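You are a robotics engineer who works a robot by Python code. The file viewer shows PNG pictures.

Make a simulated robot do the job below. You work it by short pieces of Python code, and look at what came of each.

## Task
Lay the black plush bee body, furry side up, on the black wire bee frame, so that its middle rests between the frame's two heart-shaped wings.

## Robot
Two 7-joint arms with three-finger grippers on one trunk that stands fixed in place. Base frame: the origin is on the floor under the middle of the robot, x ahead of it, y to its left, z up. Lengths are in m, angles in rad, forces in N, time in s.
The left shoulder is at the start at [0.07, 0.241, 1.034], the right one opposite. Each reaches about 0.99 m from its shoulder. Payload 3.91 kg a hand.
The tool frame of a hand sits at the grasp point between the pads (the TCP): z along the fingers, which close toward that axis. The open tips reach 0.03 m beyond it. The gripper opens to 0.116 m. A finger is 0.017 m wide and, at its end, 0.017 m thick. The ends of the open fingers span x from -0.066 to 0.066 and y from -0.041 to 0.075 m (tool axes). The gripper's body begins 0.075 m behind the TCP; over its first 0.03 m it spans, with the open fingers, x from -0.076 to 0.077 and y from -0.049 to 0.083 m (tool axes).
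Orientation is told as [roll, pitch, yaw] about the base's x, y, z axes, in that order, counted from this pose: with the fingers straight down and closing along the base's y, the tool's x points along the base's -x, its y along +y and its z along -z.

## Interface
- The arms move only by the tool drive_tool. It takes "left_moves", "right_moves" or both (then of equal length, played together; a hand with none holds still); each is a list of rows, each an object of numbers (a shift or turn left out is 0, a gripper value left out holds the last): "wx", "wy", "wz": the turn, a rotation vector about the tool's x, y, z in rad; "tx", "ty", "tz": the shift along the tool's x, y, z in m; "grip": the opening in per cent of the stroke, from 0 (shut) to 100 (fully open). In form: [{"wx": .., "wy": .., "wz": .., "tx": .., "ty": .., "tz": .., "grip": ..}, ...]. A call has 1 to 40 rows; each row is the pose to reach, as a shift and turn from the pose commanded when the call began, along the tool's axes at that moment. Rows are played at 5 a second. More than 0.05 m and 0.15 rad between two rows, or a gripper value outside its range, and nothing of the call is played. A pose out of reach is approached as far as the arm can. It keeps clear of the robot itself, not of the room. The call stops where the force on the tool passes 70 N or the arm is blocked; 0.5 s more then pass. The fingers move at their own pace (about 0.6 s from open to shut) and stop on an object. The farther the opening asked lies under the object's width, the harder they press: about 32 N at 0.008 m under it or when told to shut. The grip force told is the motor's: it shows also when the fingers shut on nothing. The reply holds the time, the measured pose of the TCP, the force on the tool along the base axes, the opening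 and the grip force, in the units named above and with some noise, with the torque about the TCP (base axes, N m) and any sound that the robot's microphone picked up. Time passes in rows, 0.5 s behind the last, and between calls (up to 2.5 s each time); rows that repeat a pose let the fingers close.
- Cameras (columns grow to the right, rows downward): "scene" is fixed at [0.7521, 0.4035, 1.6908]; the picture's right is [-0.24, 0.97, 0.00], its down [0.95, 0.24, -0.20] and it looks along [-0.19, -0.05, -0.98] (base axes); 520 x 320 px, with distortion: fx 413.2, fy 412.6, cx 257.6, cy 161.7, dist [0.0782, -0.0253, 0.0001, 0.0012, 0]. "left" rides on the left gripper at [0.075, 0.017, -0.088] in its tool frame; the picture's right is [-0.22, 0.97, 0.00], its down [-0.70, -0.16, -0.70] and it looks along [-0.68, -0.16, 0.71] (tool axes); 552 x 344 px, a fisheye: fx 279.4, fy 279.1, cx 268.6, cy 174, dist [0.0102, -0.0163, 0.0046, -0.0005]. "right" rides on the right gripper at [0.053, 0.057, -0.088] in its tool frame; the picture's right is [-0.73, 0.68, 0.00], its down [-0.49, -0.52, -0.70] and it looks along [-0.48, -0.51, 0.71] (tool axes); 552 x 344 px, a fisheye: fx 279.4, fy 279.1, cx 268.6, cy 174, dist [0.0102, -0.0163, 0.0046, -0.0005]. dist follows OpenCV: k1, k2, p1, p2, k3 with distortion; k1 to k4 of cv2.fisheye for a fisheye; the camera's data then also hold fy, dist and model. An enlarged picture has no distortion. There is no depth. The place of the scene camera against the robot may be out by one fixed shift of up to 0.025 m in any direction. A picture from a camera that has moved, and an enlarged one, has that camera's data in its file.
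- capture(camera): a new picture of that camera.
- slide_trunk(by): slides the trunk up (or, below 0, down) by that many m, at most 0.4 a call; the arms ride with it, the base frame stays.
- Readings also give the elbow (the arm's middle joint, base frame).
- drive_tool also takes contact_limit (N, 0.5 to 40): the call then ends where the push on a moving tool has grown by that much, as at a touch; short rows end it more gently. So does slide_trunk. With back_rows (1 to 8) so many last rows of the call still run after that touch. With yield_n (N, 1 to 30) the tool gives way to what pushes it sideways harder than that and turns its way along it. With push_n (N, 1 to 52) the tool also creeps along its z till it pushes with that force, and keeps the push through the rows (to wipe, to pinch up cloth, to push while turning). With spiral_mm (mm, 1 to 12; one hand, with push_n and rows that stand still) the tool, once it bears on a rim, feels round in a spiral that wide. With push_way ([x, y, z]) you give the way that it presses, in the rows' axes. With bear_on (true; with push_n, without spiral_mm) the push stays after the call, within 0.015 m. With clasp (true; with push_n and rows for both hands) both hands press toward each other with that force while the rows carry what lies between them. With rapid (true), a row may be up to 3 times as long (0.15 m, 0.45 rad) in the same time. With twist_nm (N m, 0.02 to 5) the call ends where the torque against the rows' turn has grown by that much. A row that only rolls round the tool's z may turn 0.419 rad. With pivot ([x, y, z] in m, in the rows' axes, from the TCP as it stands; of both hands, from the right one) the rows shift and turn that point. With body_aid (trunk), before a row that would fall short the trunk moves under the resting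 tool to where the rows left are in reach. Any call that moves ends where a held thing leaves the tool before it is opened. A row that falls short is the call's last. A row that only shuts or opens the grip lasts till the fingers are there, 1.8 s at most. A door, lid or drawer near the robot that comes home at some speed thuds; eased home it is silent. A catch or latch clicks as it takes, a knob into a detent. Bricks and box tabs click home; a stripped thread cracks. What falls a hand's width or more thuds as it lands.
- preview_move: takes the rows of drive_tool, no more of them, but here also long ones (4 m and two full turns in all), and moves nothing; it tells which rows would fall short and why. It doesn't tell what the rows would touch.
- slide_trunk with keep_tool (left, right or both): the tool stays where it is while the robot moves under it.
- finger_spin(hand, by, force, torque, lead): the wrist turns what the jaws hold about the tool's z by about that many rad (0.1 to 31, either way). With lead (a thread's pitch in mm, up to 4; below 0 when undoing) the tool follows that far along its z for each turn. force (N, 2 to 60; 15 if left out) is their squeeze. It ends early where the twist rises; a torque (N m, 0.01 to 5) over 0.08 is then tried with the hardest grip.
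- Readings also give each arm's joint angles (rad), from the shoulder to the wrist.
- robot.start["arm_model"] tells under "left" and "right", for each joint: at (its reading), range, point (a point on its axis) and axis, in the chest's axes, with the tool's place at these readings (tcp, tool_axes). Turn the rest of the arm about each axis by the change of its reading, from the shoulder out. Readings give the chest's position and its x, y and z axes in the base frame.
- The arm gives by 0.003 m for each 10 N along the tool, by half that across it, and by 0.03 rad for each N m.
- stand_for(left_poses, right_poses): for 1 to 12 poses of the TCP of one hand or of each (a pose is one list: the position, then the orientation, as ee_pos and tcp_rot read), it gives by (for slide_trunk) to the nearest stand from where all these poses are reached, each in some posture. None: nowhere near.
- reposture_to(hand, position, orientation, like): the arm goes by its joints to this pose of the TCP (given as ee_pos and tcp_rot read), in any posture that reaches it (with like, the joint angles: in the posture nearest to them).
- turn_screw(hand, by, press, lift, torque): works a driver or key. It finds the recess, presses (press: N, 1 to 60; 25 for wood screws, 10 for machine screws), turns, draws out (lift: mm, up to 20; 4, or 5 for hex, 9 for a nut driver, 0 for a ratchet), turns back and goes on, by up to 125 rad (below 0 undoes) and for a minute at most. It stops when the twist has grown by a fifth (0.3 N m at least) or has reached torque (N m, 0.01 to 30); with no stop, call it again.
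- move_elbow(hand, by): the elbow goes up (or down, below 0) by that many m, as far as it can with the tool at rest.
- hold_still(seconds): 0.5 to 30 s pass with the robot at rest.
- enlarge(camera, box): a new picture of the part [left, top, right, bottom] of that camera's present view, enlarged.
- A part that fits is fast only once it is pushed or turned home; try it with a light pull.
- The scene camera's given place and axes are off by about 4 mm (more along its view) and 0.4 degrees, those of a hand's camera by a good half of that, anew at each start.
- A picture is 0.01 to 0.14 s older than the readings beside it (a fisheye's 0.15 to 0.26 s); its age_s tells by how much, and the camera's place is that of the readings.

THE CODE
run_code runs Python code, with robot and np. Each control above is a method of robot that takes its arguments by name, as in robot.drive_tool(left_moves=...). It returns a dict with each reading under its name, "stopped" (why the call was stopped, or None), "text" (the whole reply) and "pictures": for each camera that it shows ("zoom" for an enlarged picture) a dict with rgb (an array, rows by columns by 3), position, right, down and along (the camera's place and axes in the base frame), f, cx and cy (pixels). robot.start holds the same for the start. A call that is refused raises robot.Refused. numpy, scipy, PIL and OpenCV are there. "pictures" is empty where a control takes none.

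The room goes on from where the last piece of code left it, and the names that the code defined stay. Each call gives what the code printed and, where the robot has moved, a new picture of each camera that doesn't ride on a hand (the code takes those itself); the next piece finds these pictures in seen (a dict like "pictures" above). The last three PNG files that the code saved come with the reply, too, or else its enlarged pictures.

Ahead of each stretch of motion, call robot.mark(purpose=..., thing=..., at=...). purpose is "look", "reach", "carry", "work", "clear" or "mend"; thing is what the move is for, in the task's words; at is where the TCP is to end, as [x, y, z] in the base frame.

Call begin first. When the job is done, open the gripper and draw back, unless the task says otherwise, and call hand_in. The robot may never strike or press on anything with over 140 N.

Request:
begin()

```text
The code runs in /workdir/runs/start0.
time: 0.0
left_ee_pos: [0.4934, 0.5117, 1.0329]
left_tcp_rot: [0.0, 0.0, 0.0]
left_ft_force: [-0.7, -0.5, -0.5]
left_ft_torque: [-0.04, 0.01, -0.01]
left_opening: 0.1162
left_grasp_force: 0.0
left_joint angles: [2.833, 0.017, -0.674, 1.71, 0.592, -1.396, -0.33]
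left_elbow: [0.2057, 0.267, 1.3757]
right_ee_pos: [0.4349, 0.0095, 0.947]
right_tcp_rot: [0.0, 0.003, -0.001]
right_ft_force: [0.0, 0.1, 0.2]
right_ft_torque: [0.0, -0.03, -0.01]
right_opening: 0.1159
right_grasp_force: 0.1
right_joint angles: [2.204, 0.44, 1.316, 2.016, 1.611, 1.644, -2.187]
right_elbow: [0.357, -0.3717, 1.2334]
trunk travel left (down, up): [-0.571, 0.269]
chest position: [0.0033, 0.0011, 1.0334]
chest axes: [[1.0, 0.0004, -0.0035], [-0.0004, 1.0, -0.0009], [0.0035, 0.0009, 1.0]]
at 0 s; pictures: scene
```

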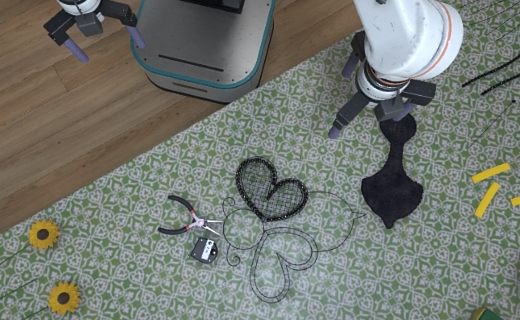

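```python
from PIL import Image
print(robot.start.keys())
print({k:v for k,v in robot.start['pictures']['scene'].items() if k!='rgb'})
def save(p,n): Image.fromarray(p['rgb']).save(n)
z1=robot.enlarge(camera='scene',box=[200,130,390,320])
z2=robot.enlarge(camera='scene',box=[330,90,470,240])
print(z1['text'])
for z,n in((z1,'z1.png'),(z2,'z2.png')):
    p=z['pictures']['zoom']; save(p,n); print(p['rgb'].shape,{k:v for k,v in p.items() if k!='rgb'})
l0=robot.capture(camera='left'); save(l0['pictures']['left'],'l0.png'); print({k:v for k,v in l0['pictures']['left'].items() if k!='rgb'})
```

```text
dict_keys(['stopped', 'text', 'time', 'left_ee_pos', 'left_tcp_rot', 'left_ft_force', 'left_ft_torque', 'left_opening', 'left_grasp_force', 'left_joint angles', 'left_elbow', 'right_ee_pos', 'right_tcp_rot', 'right_ft_force', 'right_ft_torque', 'right_opening', 'right_grasp_force', 'right_joint angles', 'right_elbow', 'trunk travel left (down, up)', 'chest position', 'chest axes', 'pictures', 'arm_model'])
{'position': array([0.7521, 0.4035, 1.6908]), 'right': array([-0.2416,  0.9704,  0.    ]), 'down': array([ 0.9517,  0.2369, -0.1955]), 'along': array([-0.1897, -0.0472, -0.9807]), 'f': 413.2, 'cx': 257.6, 'cy': 161.7, 'fy': 412.6, 'dist': array([ 0.0782, -0.0253,  0.0001,  0.0012,  0.    ]), 'model': 'radial', 'age_s': 0.075}
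1.70 times; it has an f, cx and cy of its own
(321, 520, 3) {'position': array([0.7521, 0.4035, 1.6908]), 'right': array([-0.2416,  0.9704,  0.    ]), 'down': array([ 0.9517,  0.2369, -0.1955]), 'along': array([-0.1897, -0.0472, -0.9807]), 'f': 704.0, 'cx': 197.1, 'cy': 53.8, 'age_s': 0.075}
(321, 520, 3) {'position': array([0.7521, 0.4035, 1.6908]), 'right': array([-0.2416,  0.9704,  0.    ]), 'down': array([ 0.9517,  0.2369, -0.1955]), 'along': array([-0.1897, -0.0472, -0.9807]), 'f': 887.7, 'cx': -39.5, 'cy': 153.4, 'age_s': 0.075}
{'position': array([0.4184, 0.5288, 1.1203]), 'right': array([ 2.222e-01,  9.750e-01, -1.000e-04]), 'down': array([ 0.6975, -0.1589,  0.6988]), 'along': array([ 0.6814, -0.1553, -0.7153]), 'f': 279.4, 'cx': 268.6, 'cy': 174.0, 'fy': 279.1, 'dist': array([ 0.0102, -0.0163,  0.0046, -0.0005]), 'model': 'fisheye', 'age_s': 0.219}
at 0 s; pictures: z1.png, z2.png, l0.png
```

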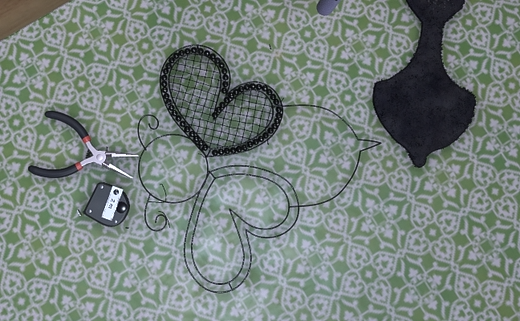

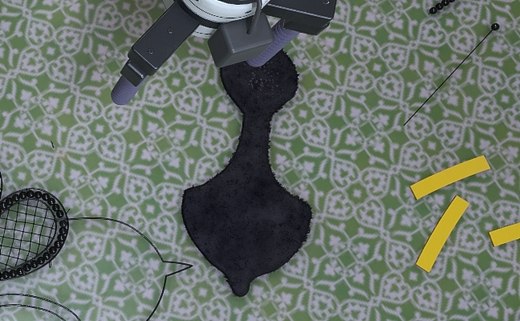

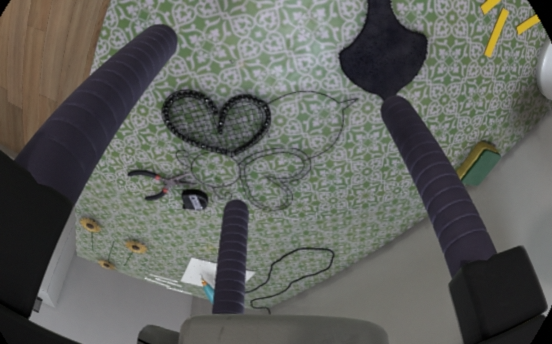

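```python
import cv2
def up(p,n,s=2):
    Image.fromarray(p['rgb']).resize((p['rgb'].shape[1]*s,p['rgb'].shape[0]*s),Image.LANCZOS).save(n)
def bright(p,n,s=2,g=0.5):
    a=(255*(p['rgb']/255.)**g).astype(np.uint8)
    Image.fromarray(a).resize((a.shape[1]*s,a.shape[0]*s),Image.LANCZOS).save(n)
za=robot.enlarge(camera='scene',box=[345,168,440,232])['pictures']['zoom']
zb=robot.enlarge(camera='scene',box=[350,108,445,172])['pictures']['zoom']
bright(za,'za.png');bright(zb,'zb.png')
r0=robot.capture(camera='right')['pictures']['right']; up(r0,'r0.png')
```

```text
at 0 s; pictures: za.png, zb.png, r0.png
```

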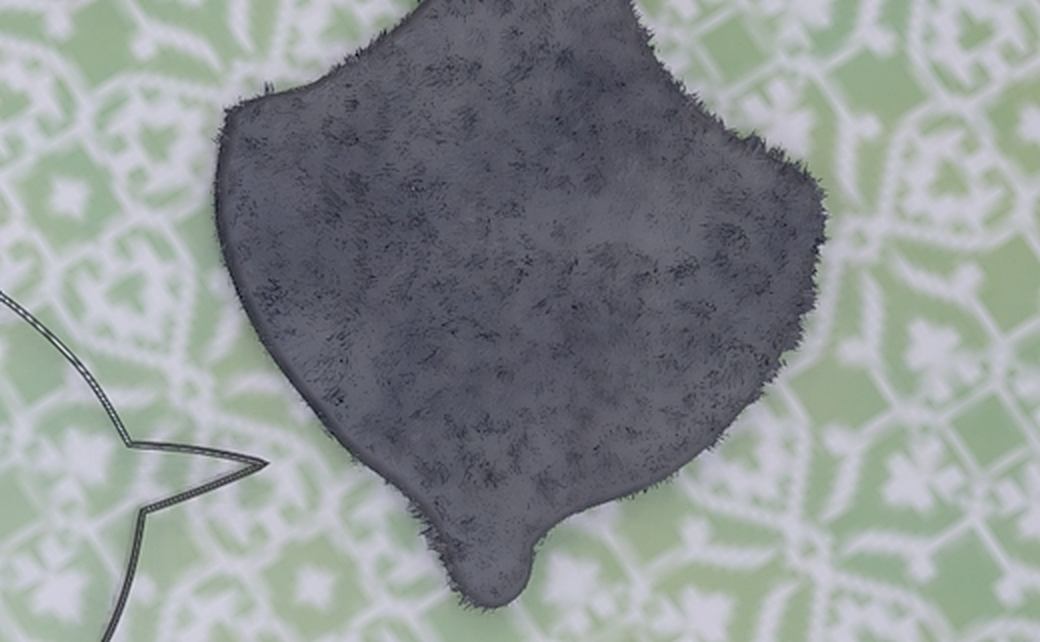

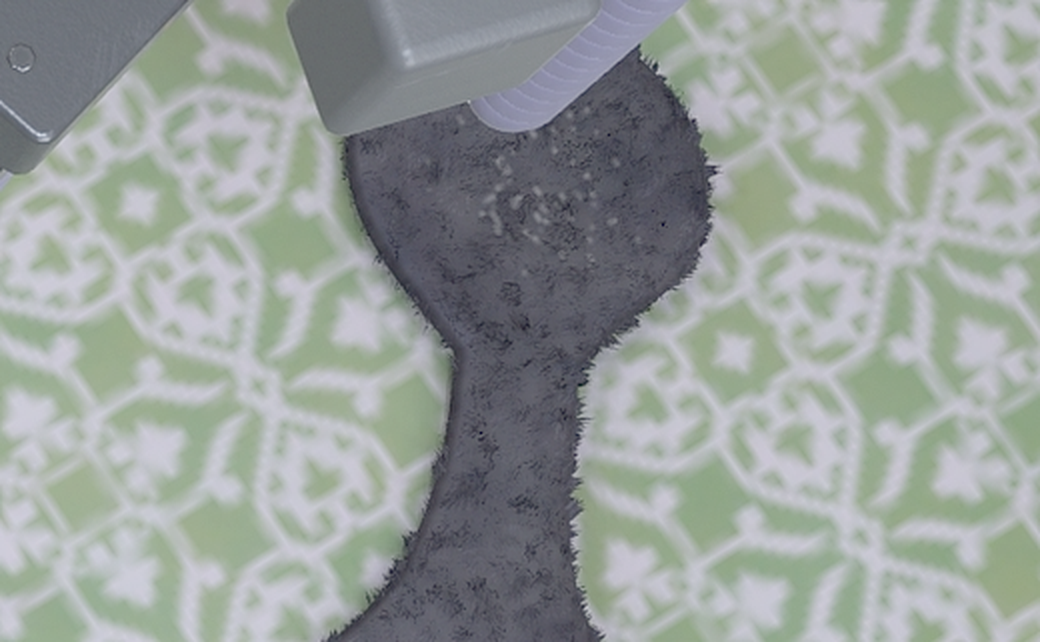

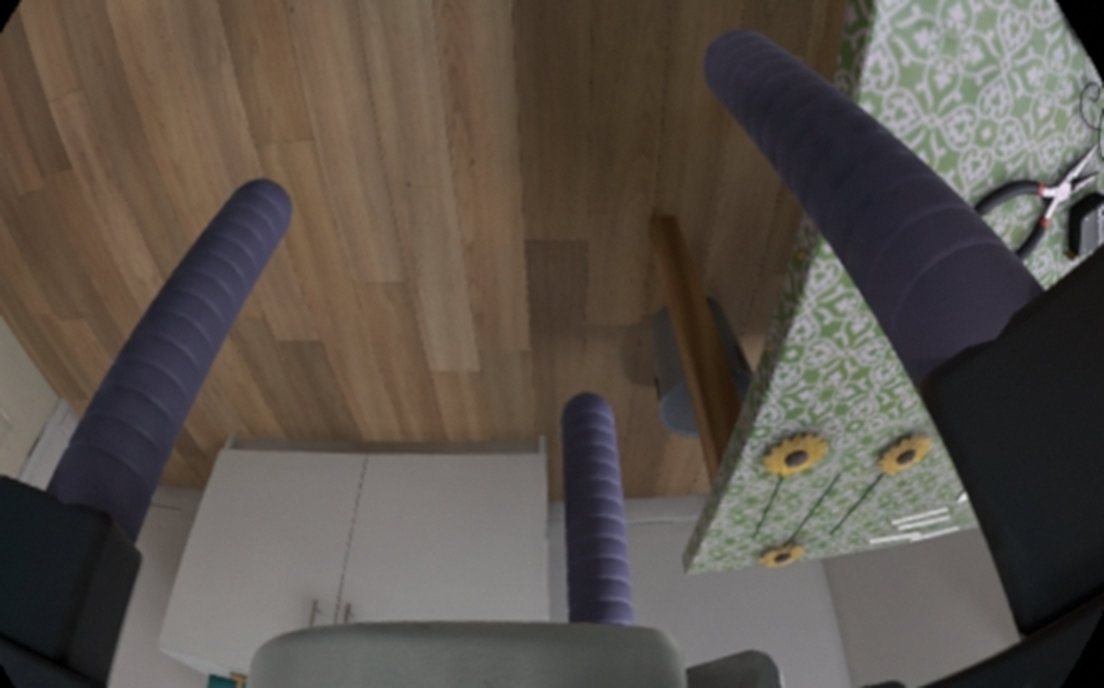

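```python
def proj(p,P):
    P=np.asarray(P,float); d=P-p['position']
    x=d@p['right']; y=d@p['down']; z=d@p['along']
    fy=p.get('fy',p['f']); m=p.get('model')
    if m=='fisheye':
        r=np.hypot(x,y); th=np.arctan2(r,z); k=p['dist']
        td=th*(1+k[0]*th**2+k[1]*th**4+k[2]*th**6+k[3]*th**8)
        a=x/np.maximum(r,1e-9)*td; b=y/np.maximum(r,1e-9)*td
    else:
        a=x/z;b=y/z
        if m=='radial':
            k1,k2,p1,p2,k3=p['dist']; r2=a*a+b*b; s=1+k1*r2+k2*r2**2+k3*r2**3
            a,b=a*s+2*p1*a*b+p2*(r2+2*a*a), b*s+p1*(r2+2*b*b)+2*p2*a*b
    return np.stack([p['f']*a+p['cx'],fy*b+p['cy']],-1)
def ray(p,u,v):
    fy=p.get('fy',p['f']); m=p.get('model')
    K=np.array([[p['f'],0,p['cx']],[0,fy,p['cy']],[0,0,1.]])
    pt=np.array([[[u,v]]],float)
    if m=='fisheye': a,b=cv2.fisheye.undistortPoints(pt,K,np.array(p['dist'],float))[0,0]
    elif m=='radial': a,b=cv2.undistortPoints(pt,K,np.array(p['dist'],float))[0,0]
    else: a,b=(u-p['cx'])/p['f'],(v-p['cy'])/fy
    d=a*p['right']+b*p['down']+p['along']; return d/np.linalg.norm(d)
def onz(p,u,v,z):
    d=ray(p,u,v); return p['position']+d*(z-p['position'][2])/d[2]
def tri(obs):
    A=np.zeros((3,3));b=np.zeros(3)
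    for p,u,v in obs:
        d=ray(p,u,v);M=np.eye(3)-np.outer(d,d);A+=M;b+=M@p['position']
    X=np.linalg.solve(A,b)
    return X,[np.linalg.norm(np.cross(X-p['position'],ray(p,u,v))) for p,u,v in obs]
def ortho(p,z,x0,x1,y0,y1,res=0.001):
    # rows: +x down, cols: +y right
    xs=np.arange(x0,x1,res);ys=np.arange(y0,y1,res)
    X,Y=np.meshgrid(xs,ys,indexing='ij')
    uv=proj(p,np.stack([X,Y,np.full_like(X,z)],-1)).astype(np.float32)
    return cv2.remap(p['rgb'],uv[...,0],uv[...,1],cv2.INTER_CUBIC)
S0=robot.start['pictures']['scene']; L0=l0['pictures']['left']; Z1=z1['pictures']['zoom']; Z2=z2['pictures']['zoom']
print(tri([(Z1,381,143),(L0,357,99)]))
print(tri([(Z1,230,209),(L0,273,174)]))
print(tri([(Z1,101,157),(L0,169,183)]))
up(L0,'l0.png')
zl=robot.enlarge(camera='left',box=[140,60,380,230])['pictures']['zoom']; up(zl,'zl.png')
zl2=robot.enlarge(camera='left',box=[310,0,460,110])['pictures']['zoom']; bright(zl2,'zl2.png')
```

```text
(array([0.63136061, 0.61551904, 0.77169968]), [np.float64(0.0038821640762820198), np.float64(0.00388216407628225)])
(array([0.76130017, 0.4538847 , 0.76069998]), [np.float64(0.004764923148113965), np.float64(0.004764923148114016)])
(array([0.73424911, 0.26812785, 0.77104909]), [np.float64(0.003917785258001657), np.float64(0.003917785258001779)])
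at 0 s; pictures: l0.png, zl.png, zl2.png
```

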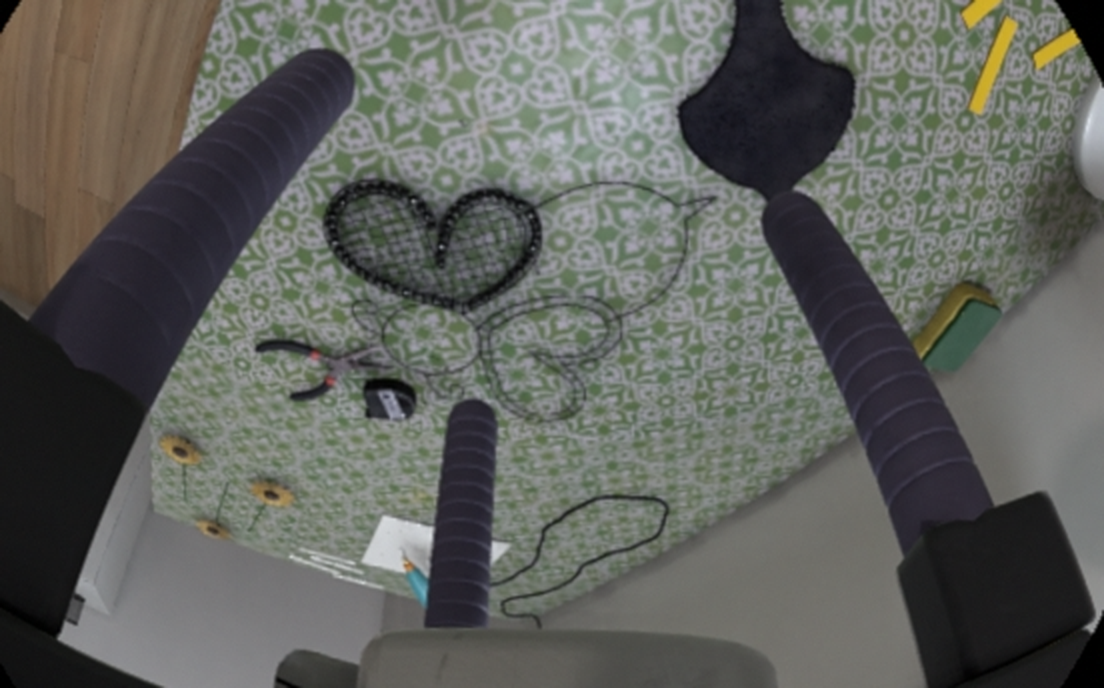

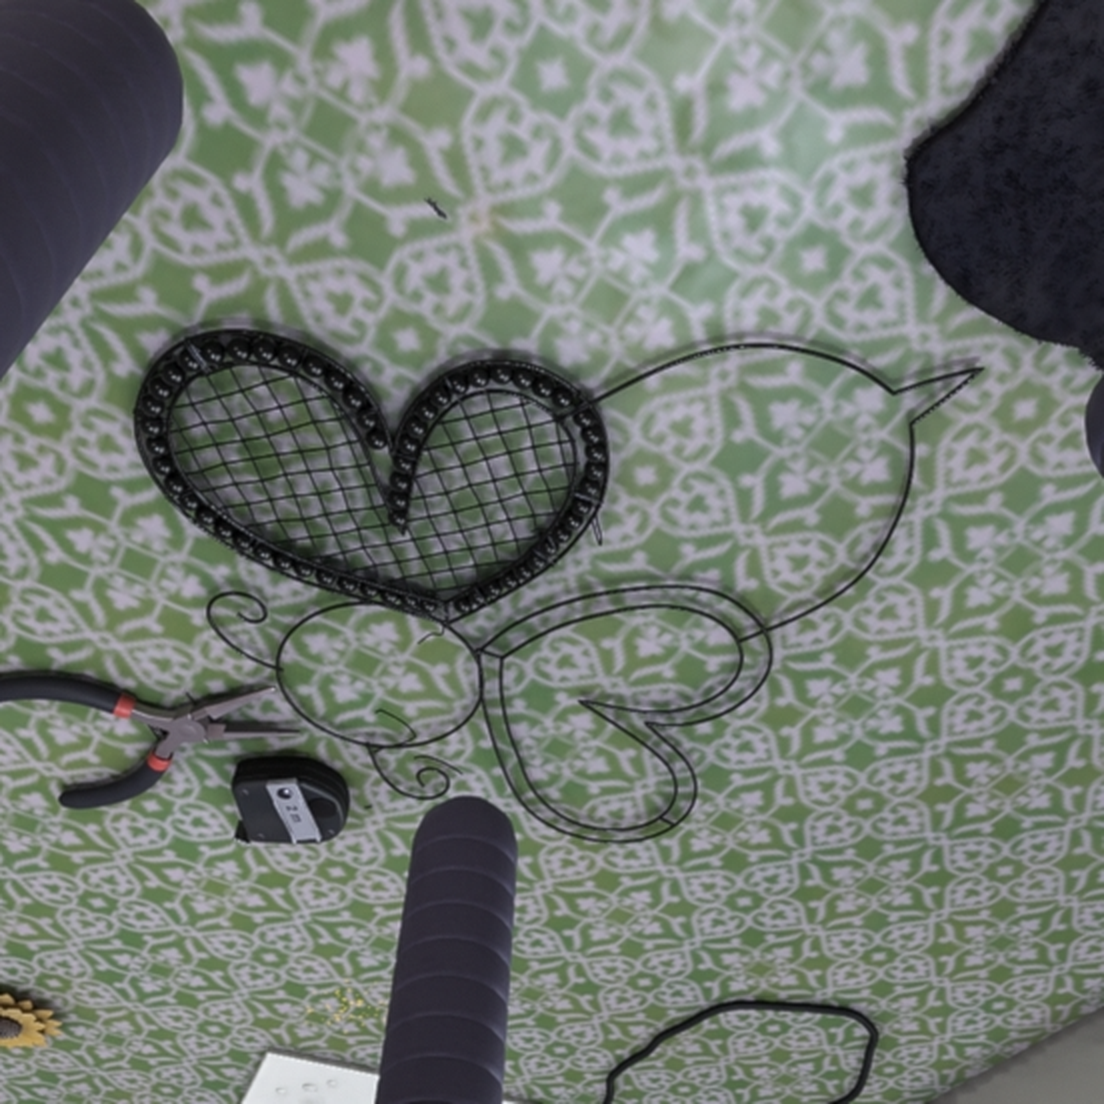

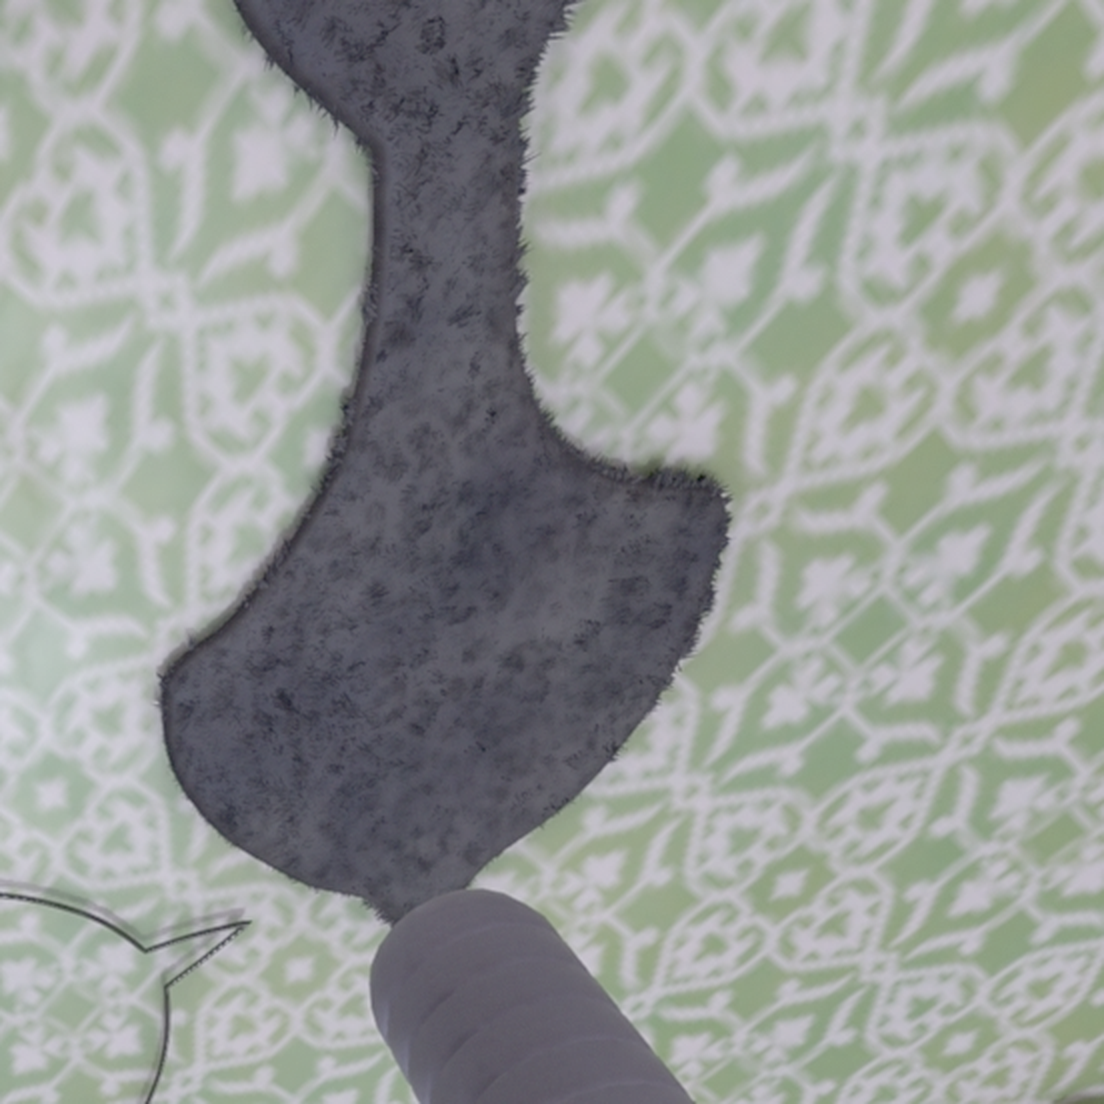

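```python
zr=robot.enlarge(camera='right',box=[440,0,552,112])['pictures']['zoom']; up(zr,'zr.png')
zl3=robot.enlarge(camera='left',box=[60,90,220,260])['pictures']['zoom']
zs3=robot.enlarge(camera='scene',box=[110,130,280,270])['pictures']['zoom']
ims=[ortho(p,0.765,0.5,0.85,0.1,0.45) for p in (zr,zl3,zs3)]
Image.fromarray(np.hstack(ims)).save('o.png')
```

```text
at 0 s; pictures: zr.png, o.png
```

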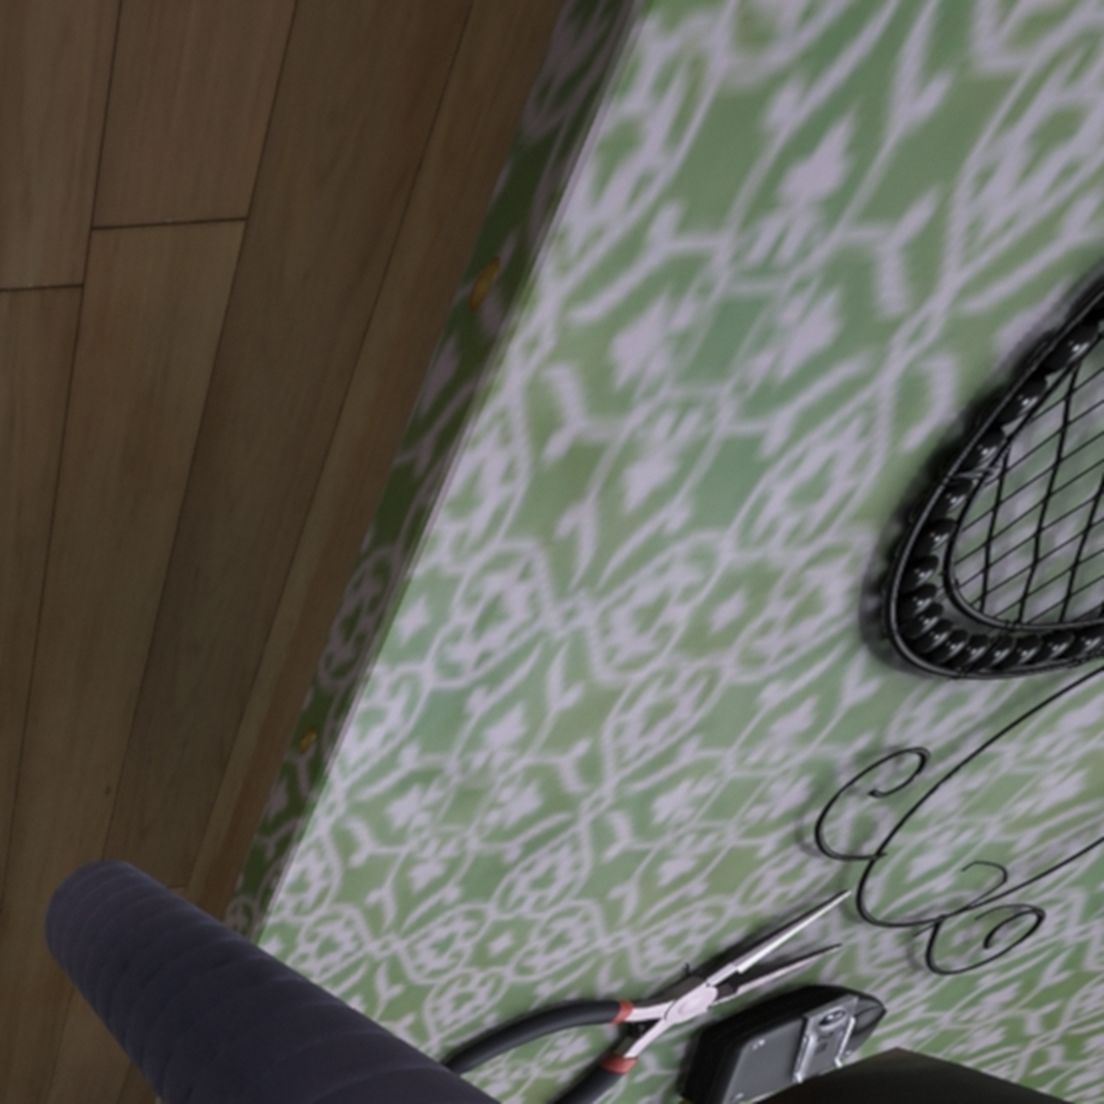

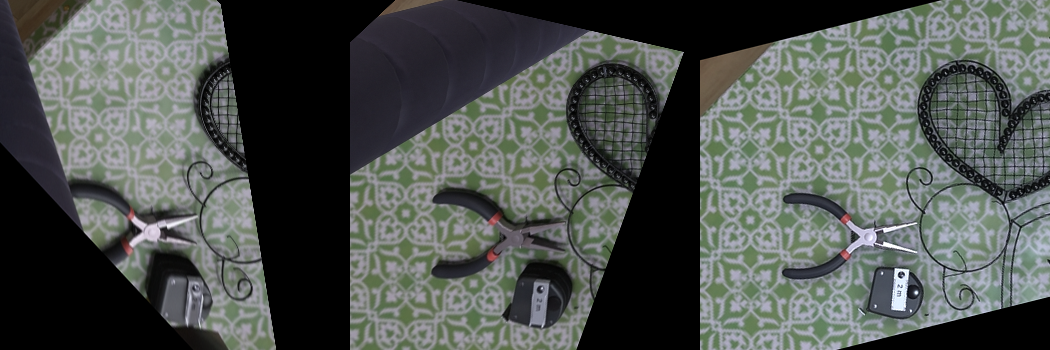

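```python
from scipy.optimize import least_squares
from scipy.spatial.transform import Rotation as Rot
def tablemask(im):
    g=im.astype(float); v=g.mean(2)
    return cv2.erode((g[...,1]>75).astype(np.uint8),np.ones((3,3),np.uint8))
def matches(pa,pb,z,box,half=22,srch=24,step=20,thr=0.75):
    x0,x1,y0,y1=box
    A=ortho(pa,z,*box);B=ortho(pb,z,*box)
    ma=tablemask(A)
    a=A[...,2].astype(np.float32);b=B[...,2].astype(np.float32)
    out=[]
    for i in range(half+srch,a.shape[0]-half-srch,step):
        for j in range(half+srch,a.shape[1]-half-srch,step):
            if ma[i-half:i+half+1,j-half:j+half+1].mean()<0.98: continue
            r=cv2.matchTemplate(b[i-half-srch:i+half+srch+1,j-half-srch:j+half+srch+1],a[i-half:i+half+1,j-half:j+half+1],cv2.TM_CCOEFF_NORMED)
            _,mx,_,(jj,ii)=cv2.minMaxLoc(r)
            if mx<thr or ii in(0,2*srch) or jj in (0,2*srch): continue
            di=0.5*(r[ii-1,jj]-r[ii+1,jj])/(r[ii-1,jj]-2*mx+r[ii+1,jj]); dj=0.5*(r[ii,jj-1]-r[ii,jj+1])/(r[ii,jj-1]-2*mx+r[ii,jj+1])
            Pa=np.array([x0+i*.001,y0+j*.001,z]);Pb=Pa+np.array([(ii+di-srch)*.001,(jj+dj-srch)*.001,0])
            out.append((Pa,Pb,mx))
    return out
zt=0.756
M={}
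M['rs']=matches(zr,zs3,zt,(0.45,0.85,0.05,0.45),srch=16)
M['rl']=matches(zr,zl3,zt,(0.45,0.85,0.05,0.45),srch=16,step=10)
M['ls']=matches(zl,Z1,zt,(0.4,0.95,0.15,0.8),srch=16,step=30)+matches(zl2,Z2,zt,(0.35,0.8,0.5,0.95),srch=16,step=30)+matches(zl3,zs3,zt,(0.45,0.9,0.05,0.45),srch=16,step=30)
for k,v in M.items():
    d=np.array([b-a for a,b,m in v]); print(k,len(v),np.round(np.median(d,0)*1000,1),np.round(d.std(0)*1000,1))
C={'r':zr['position'],'l':zl['position'],'s':Z1['position']}
def hit(c,P,x):
    i='rls'.index(c); t=x[1+6*i:4+6*i]; w=x[4+6*i:7+6*i]
    d=Rot.from_rotvec(w).apply(P-C[c]); o=C[c]+t
    return o+d*((x[0]-o[2])/d[:,2])[:,None]
def res(x):
    r=[]
    for k,v in M.items():
        A=np.array([m[0] for m in v]);B=np.array([m[1] for m in v])
        r.append(((hit(k[0],A,x)-hit(k[1],B,x))[:,:2]/0.0005).ravel())
    sig=np.array([.002]*3+[.004]*3+[.002]*3+[.004]*3+[.012]*3+[.006]*3)
    r.append(x[1:]/sig); return np.concatenate(r)
s=least_squares(res,np.r_[zt,np.zeros(18)],loss='soft_l1'); print(np.round(s.x[0],4),np.round(s.x[1:].reshape(3,6),4),np.std(s.fun))
print(np.sqrt(np.diag(np.linalg.inv(s.jac.T@s.jac)))[0])
```

```text
rs 36 [ 1.6 14.5  0. ] [0.9 0.6 0. ]
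rl 78 [ 5.5 12.5  0. ] [0.2 0.1 0. ]
ls 77 [-4.   3.9  0. ] [3.1 2.2 0. ]
0.7484 [[ 0.0017  0.0004 -0.0002 -0.0007 -0.0041 -0.0009]
 [-0.0022 -0.0002  0.0001 -0.0017 -0.004   0.0009]
 [ 0.0081 -0.0105  0.0057  0.0019 -0.0033 -0.0077]] 0.18343084695363174
0.0025469671136499825
at 0 s; pictures: none, as the robot has not moved
```

```python
X=s.x; ZT=0.749
def corr(p,c='s'):
    i='rls'.index(c); t=X[1+6*i:4+6*i]; R=Rot.from_rotvec(X[4+6*i:7+6*i])
    q=dict(p); q['position']=p['position']+t
    for k in('right','down','along'): q[k]=R.apply(p[k])
    return q
def grid(im,box,res,st=0.05):
    im=im.copy(); x0,x1,y0,y1=box
    for x in np.arange(np.ceil(x0/st-1e-6)*st,x1,st):
        r=int(round((x-x0)/res)); cv2.line(im,(0,r),(im.shape[1],r),(255,60,60),1); cv2.putText(im,'%.2f'%x,(2,r+14),0,0.5,(255,255,0),2)
    for y in np.arange(np.ceil(y0/st-1e-6)*st,y1,st):
        c=int(round((y-y0)/res)); cv2.line(im,(c,0),(c,im.shape[0]),(255,60,60),1); cv2.putText(im,'%.2f'%y,(c+2,im.shape[0]-5),0,0.5,(255,255,0),2)
    return im
zf=robot.enlarge(camera='scene',box=[212,150,372,306])['pictures']['zoom']
zf2=robot.enlarge(camera='scene',box=[215,175,372,270])['pictures']['zoom']
bf=(0.53,0.89,0.25,0.67); bb=(0.37,0.72,0.58,0.83)
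OF=ortho(corr(zf),0.753,*bf,res=0.0004); o2=ortho(corr(zf2),0.753,*bf,res=0.0004); m=cv2.erode((o2.sum(2)>0).astype(np.uint8),np.ones((9,9),np.uint8))>0; OF[m]=o2[m]
OB=ortho(corr(Z2),0.755,*bb,res=0.0004)
Image.fromarray(grid(OF,bf,0.0004)).save('of.png');Image.fromarray(grid(OB,bb,0.0004)).save('ob.png')
Image.fromarray(grid(ortho(corr(zl2,'l'),0.755,*bb,res=0.0004),bb,0.0004)).save('obl.png')
```

```text
at 0 s; pictures: of.png, ob.png, obl.png
```

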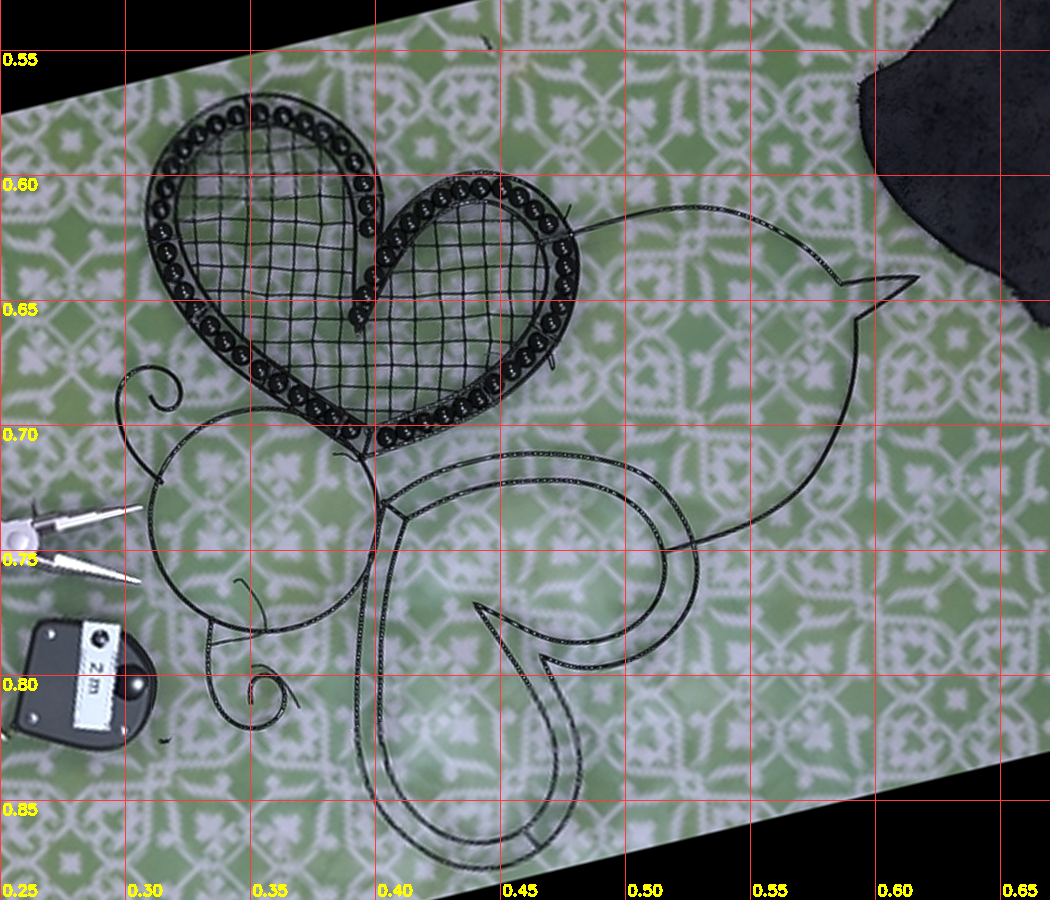

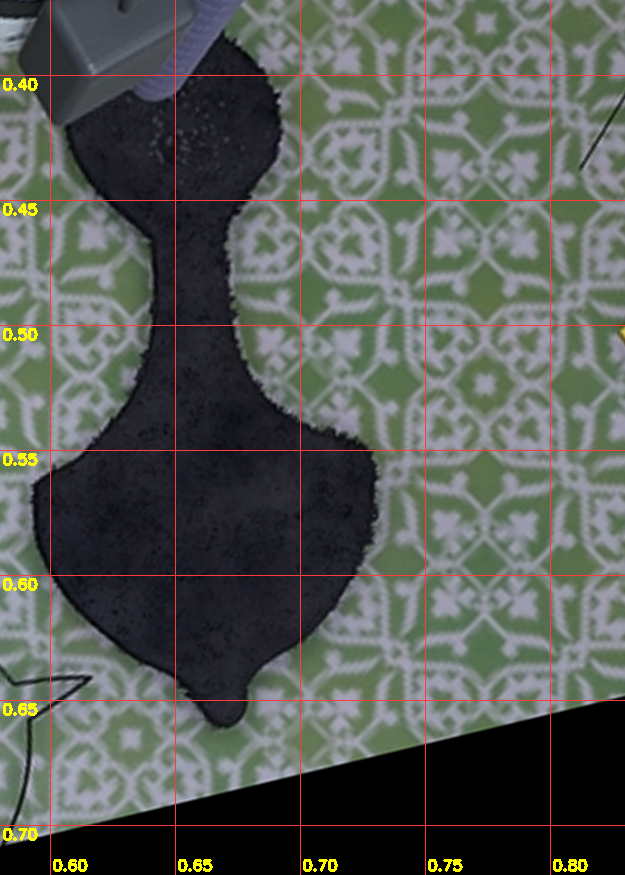

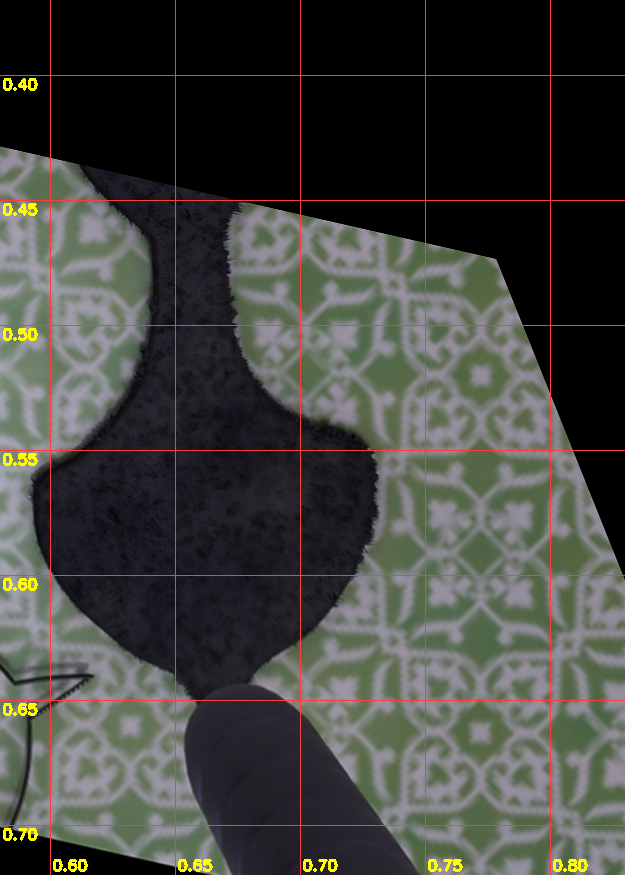

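```python
g1=robot.enlarge(camera='scene',box=[35,0,160,75])['pictures']['zoom']; bright(g1,'g1.png',g=0.7)
g2=robot.enlarge(camera='scene',box=[315,30,450,150])['pictures']['zoom']; bright(g2,'g2.png',g=0.7)
g3=robot.enlarge(camera='left',box=[205,115,295,190])['pictures']['zoom']; bright(g3,'g3.png',g=0.7)
for j in robot.start['arm_model']['left'].items(): print(j)
```

```text
('at', [2.83267, 0.01745, -0.67317, 1.71007, 0.59149, -1.39661, -0.32917])
('range', [[-1.15192, 2.96706], [-0.40143, 2.56563], [-2.56563, 2.56563], [0.03491, 2.51327], [-2.86234, 2.86234], [-2.86234, 2.86234], [-3.00197, 3.00197]])
('point', [[0.0664, 0.1641, 0.0008], [0.0664, 0.2401, 0.0008], [0.0998, 0.2419, 0.1067], [0.2018, 0.2665, 0.3458], [0.3014, 0.3466, 0.3286], [0.4852, 0.5097, 0.2292], [0.4856, 0.5098, 0.1742]])
('axis', [[0.0, -1.0, -0.0009], [-0.9537, -0.0003, 0.3007], [-0.3007, -0.0166, -0.9536], [-0.5987, 0.7816, 0.1751], [-0.6935, -0.6152, 0.3749], [0.277, -0.8198, 0.5011], [-0.0065, -0.001, 1.0]])
('slides', [False, False, False, False, False, False, False])
('tcp', [0.4867, 0.51, 0.0042])
('tool_axes', [[-1.0, -0.0004, -0.0065], [-0.0004, 1.0, 0.001], [0.0065, 0.001, -1.0]])
at 0 s; pictures: g1.png, g2.png, g3.png
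```

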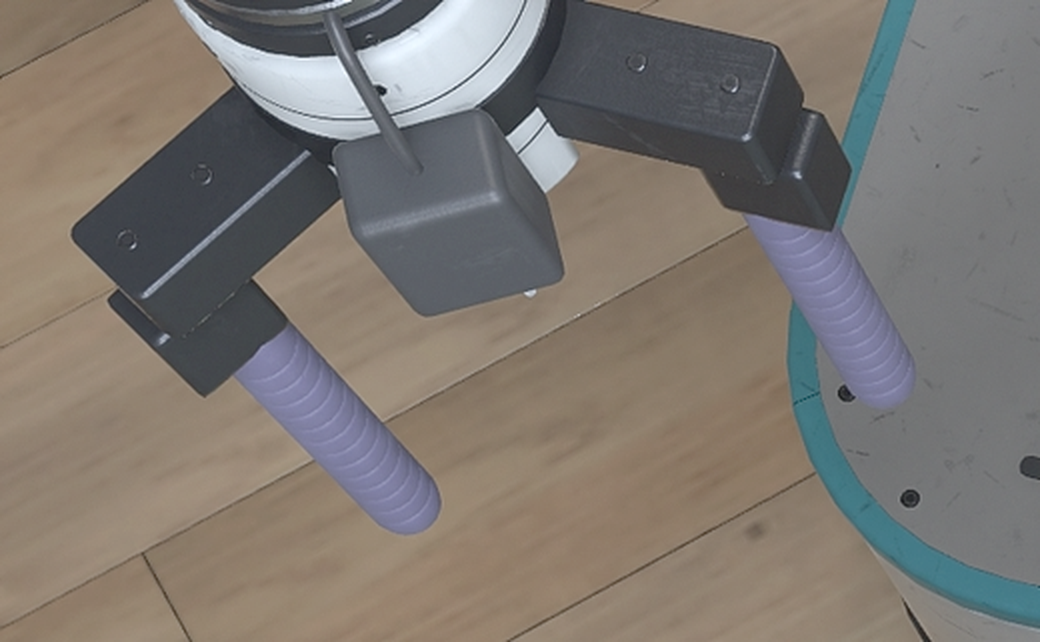

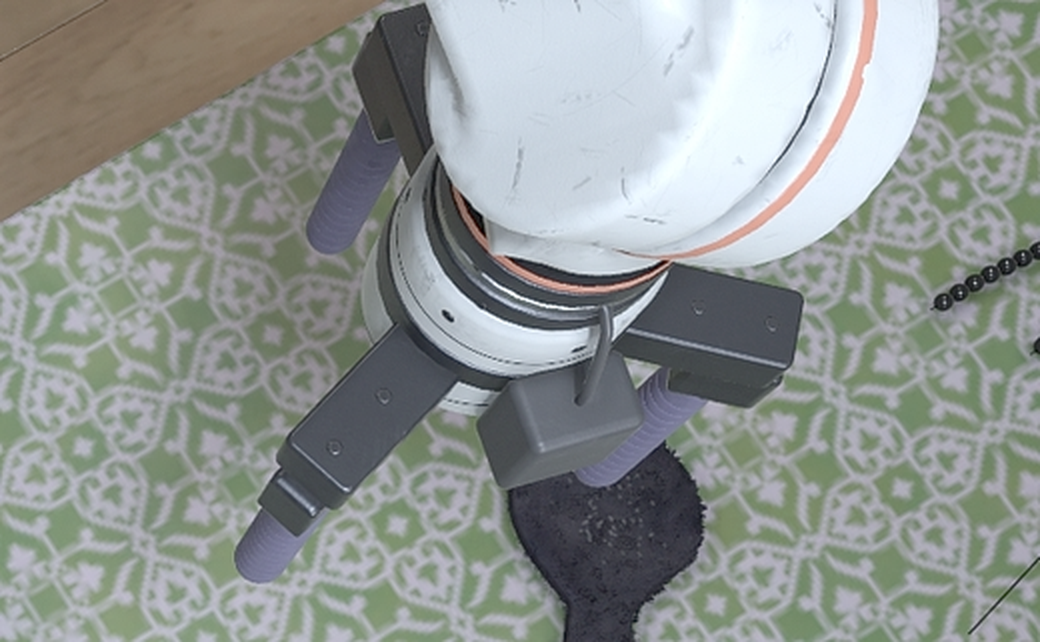

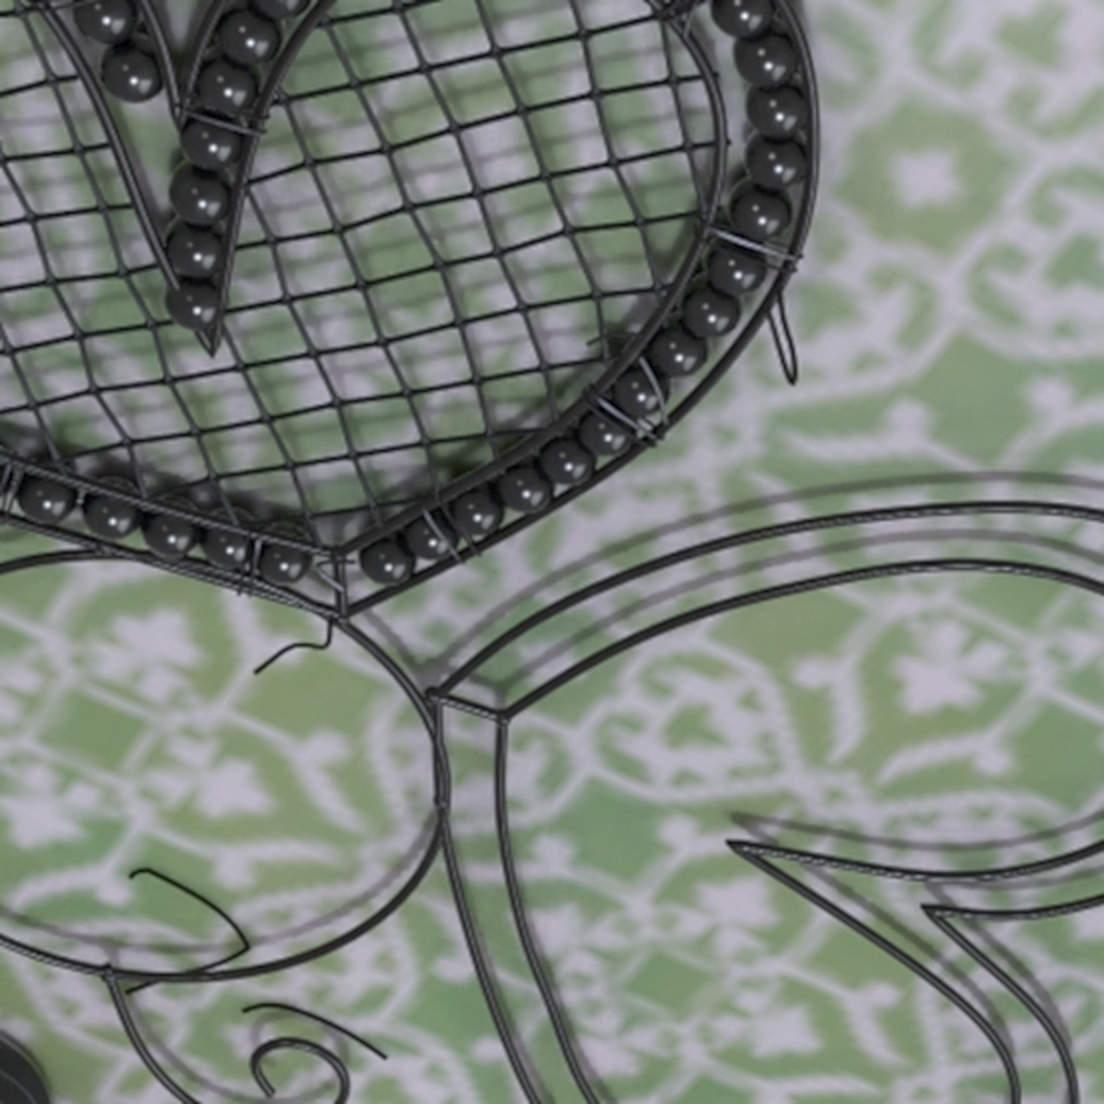

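```python
from scipy import ndimage as ndi
def darkmask(im,thr=75):
    g=cv2.GaussianBlur(im,(0,0),1.5)
    m=((g[...,1]<thr)&(im.sum(2)>0)).astype(np.uint8)
    return cv2.morphologyEx(m,cv2.MORPH_OPEN,cv2.getStructuringElement(cv2.MORPH_ELLIPSE,(11,11)))
mb=darkmask(OB,85); lab,n=ndi.label(mb); mb=ndi.binary_fill_holes(lab==lab[500,200])
rs=0.0004
for x in np.arange(0.42,0.665,0.008):
    r=int((x-bb[0])/rs); c=np.where(mb[r])[0]
    if len(c): print('%.3f  y %.4f %.4f mid %.4f w %.4f'%(x,bb[2]+c[0]*rs,bb[2]+c[-1]*rs,bb[2]+(c[0]+c[-1])/2*rs,(c[-1]-c[0])*rs))
sd=(ndi.distance_transform_edt(~mb)-ndi.distance_transform_edt(mb))*rs; sd=ndi.gaussian_filter(sd,3)
def SD(P): return ndi.map_coordinates(sd,[(P[:,0]-bb[0])/rs,(P[:,1]-bb[2])/rs],order=1)
def fing(c,yaw,R):
    a=yaw+np.radians([90,210,330]); return np.array(c)[:2]+R*np.stack([np.cos(a),np.sin(a)],1)
for y0 in (5,-55):
  for xc in np.arange(0.48,0.512,0.004):
    q=least_squares(lambda v:(SD(fing([xc,v[0]],v[1],v[2]))-0.0085)*1000,[0.657,np.radians(y0),0.033],diff_step=1e-3)
    print(y0,round(xc,3),np.round(q.x[0],4),np.round(np.degrees(q.x[1]),1),np.round(q.x[2],4),round(q.cost,3))
```

```text
0.420  y 0.6012 0.6924 mid 0.6468 w 0.0912
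0.428  y 0.6060 0.6912 mid 0.6486 w 0.0852
0.436  y 0.6076 0.6888 mid 0.6482 w 0.0812
0.444  y 0.6140 0.6828 mid 0.6484 w 0.0688
0.452  y 0.6232 0.6776 mid 0.6504 w 0.0544
0.460  y 0.6320 0.6716 mid 0.6518 w 0.0396
0.468  y 0.6372 0.6700 mid 0.6536 w 0.0328
0.476  y 0.6404 0.6716 mid 0.6560 w 0.0312
0.484  y 0.6408 0.6716 mid 0.6562 w 0.0308
0.492  y 0.6400 0.6724 mid 0.6562 w 0.0324
0.500  y 0.6400 0.6736 mid 0.6568 w 0.0336
0.508  y 0.6388 0.6752 mid 0.6570 w 0.0364
0.516  y 0.6360 0.6792 mid 0.6576 w 0.0432
0.524  y 0.6336 0.6844 mid 0.6590 w 0.0508
0.532  y 0.6292 0.6912 mid 0.6602 w 0.0620
0.540  y 0.6228 0.7040 mid 0.6634 w 0.0812
0.548  y 0.6152 0.7268 mid 0.6710 w 0.1116
0.556  y 0.6048 0.7304 mid 0.6676 w 0.1256
0.564  y 0.5928 0.7300 mid 0.6614 w 0.1372
0.572  y 0.5928 0.7308 mid 0.6618 w 0.1380
0.580  y 0.5932 0.7288 mid 0.6610 w 0.1356
0.588  y 0.5936 0.7280 mid 0.6608 w 0.1344
0.596  y 0.5972 0.7240 mid 0.6606 w 0.1268
0.604  y 0.6024 0.7192 mid 0.6608 w 0.1168
0.612  y 0.6076 0.7148 mid 0.6612 w 0.1072
0.620  y 0.6160 0.7076 mid 0.6618 w 0.0916
0.628  y 0.6256 0.6996 mid 0.6626 w 0.0740
0.636  y 0.6364 0.6856 mid 0.6610 w 0.0492
0.644  y 0.6500 0.6804 mid 0.6652 w 0.0304
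0.652  y 0.6576 0.6792 mid 0.6684 w 0.0216
0.660  y 0.6632 0.6740 mid 0.6686 w 0.0108
5 0.48 0.6353 13.3 0.0455 0.0
5 0.484 0.6364 10.6 0.0448 0.0
5 0.488 0.6378 7.2 0.0429 0.0
5 0.492 0.6372 3.5 0.0453 0.0
5 0.496 0.6377 0.1 0.0459 0.0
5 0.5 0.6369 -3.0 0.0463 0.0
5 0.504 0.6362 -5.9 0.0499 0.0
5 0.508 0.6279 -9.3 0.064 0.0
5 0.512 0.6282 -10.2 0.0679 0.0
-55 0.48 0.6701 -62.6 0.0384 0.0
-55 0.484 0.6704 -59.3 0.039 0.0
-55 0.488 0.6706 -56.4 0.0395 0.0
-55 0.492 0.6711 -52.9 0.0407 0.0
-55 0.496 0.6733 -48.4 0.0442 0.0
-55 0.5 0.6853 -41.5 0.0642 0.0
-55 0.504 0.6774 -40.8 0.0526 13.474
-55 0.508 0.6701 -38.4 0.0468 29.026
-55 0.512 0.7037 -40.3 0.1742 108.375
at 0 s; pictures: none, as the robot has not moved
```

```python
D0=np.diag([-1.,1,-1])
def Rt(yaw): return Rot.from_euler('z',yaw).as_matrix()@D0
cur={'p':np.array(robot.start['left_ee_pos']),'R':Rt(0.)}
def rows(poses):
    out=[]
    for p,R,g in poses:
        t=cur['R'].T@(np.array(p)-cur['p']); w=Rot.from_matrix(cur['R'].T@R).as_rotvec()
        r=dict(tx=float(t[0]),ty=float(t[1]),tz=float(t[2]),wx=float(w[0]),wy=float(w[1]),wz=float(w[2]))
        if g is not None: r['grip']=float(g)
        out.append(r)
    return out
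def show(r):
    print('stopped',r['stopped'],{k:r[k] for k in r if k.startswith('left') or k in('time','sound')})
def go(poses,**kw):
    r=robot.drive_tool(left_moves=rows(poses),**kw)
    if r['stopped'] is None: cur['p']=np.array(poses[-1][0],float);cur['R']=poses[-1][1]
    else: cur['p']=np.array(r['left_ee_pos']);cur['R']=Rot.from_euler('xyz',r['left_tcp_rot']).as_matrix()@D0
    print(r['text']); return r
def ss(t): t=np.clip(t,0,1); return t*t*(3-2*t)
def bez(P,t):
    P=[np.array(p,float) for p in P]
    while len(P)>1: P=[a+(b-a)*t for a,b in zip(P,P[1:])]
    return P[0]
yg=np.radians(-55.5); pg=np.array([0.4885,0.671,0.822])
print(robot.stand_for(left_poses=[[0.4885,0.671,0.778,0,0,yg],[0.70,0.42,0.785,0,0,yg+np.radians(105.7)],[0.70,0.42,0.92,0,0,yg+np.radians(105.7)]])['text'])
N=12; p0=cur['p'].copy()
poses=[(bez([p0,[pg[0],pg[1],0.96],pg],ss(i/N)),Rt(yg*ss(i/N)),100-22*ss(i/N)) for i in range(1,N+1)]
pv=robot.preview_move(left_moves=rows(poses+[([0.4885,0.671,0.778],Rt(yg),None),([0.4885,0.671,0.88],Rt(yg),None),([0.70,0.42,0.88],Rt(yg+np.radians(105.7)),None),([0.70,0.42,0.785],Rt(yg+np.radians(105.7)),None)]));print(pv['text'])
```

```text
by: 0.0
every row is in reach
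at 0 s; pictures: scene
```

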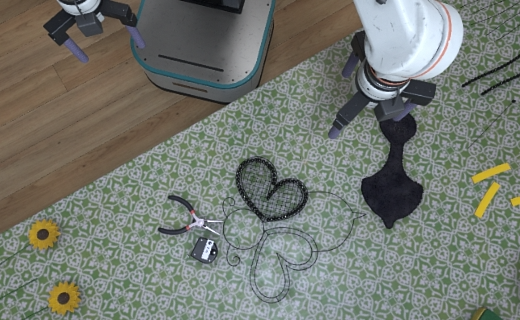

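```python
robot.mark(purpose='reach',thing='black plush bee body',at=[0.4885,0.671,0.780])
r=go(poses)
print(r['pictures'].keys())
L1=robot.capture(camera='left')['pictures']['left']; bright(L1,'l1.png',g=0.7)
L1z=robot.enlarge(camera='left',box=[170,0,370,190])['pictures']['zoom']; bright(L1z,'l1z.png',g=0.6)
```

```text
time: 3.5
left_ee_pos: [0.4882, 0.6699, 0.8222]
left_tcp_rot: [0.004, 0.001, -0.965]
left_ft_force: [0.5, -0.5, -0.5]
left_ft_torque: [-0.01, 0.0, -0.01]
left_opening: 0.0918
left_grasp_force: 0.2
left_joint angles: [2.627, 0.595, -0.579, 1.524, 0.087, -1.012, -1.372]
left_elbow: [0.24, 0.4639, 1.2784]
right_ee_pos: [0.4351, 0.0092, 0.9473]
right_tcp_rot: [-0.002, 0.003, -0.001]
right_ft_force: [-0.2, -0.2, -0.2]
right_ft_torque: [0.01, 0.01, -0.02]
right_opening: 0.1159
right_grasp_force: 0.1
right_joint angles: [2.206, 0.442, 1.314, 2.014, 1.613, 1.646, -2.192]
right_elbow: [0.3551, -0.3704, 1.2347]
left joints allow a turn about the tool's z of: [2.269, -4.887]
trunk travel left (down, up): [-0.571, 0.269]
chest position: [0.0025, 0.002, 1.0335]
chest axes: [[1.0, 0.0, -0.0035], [0.0, 1.0, -0.0017], [0.0035, 0.0017, 1.0]]
dict_keys([])
at 4 s; pictures: scene, l1.png, l1z.png
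```

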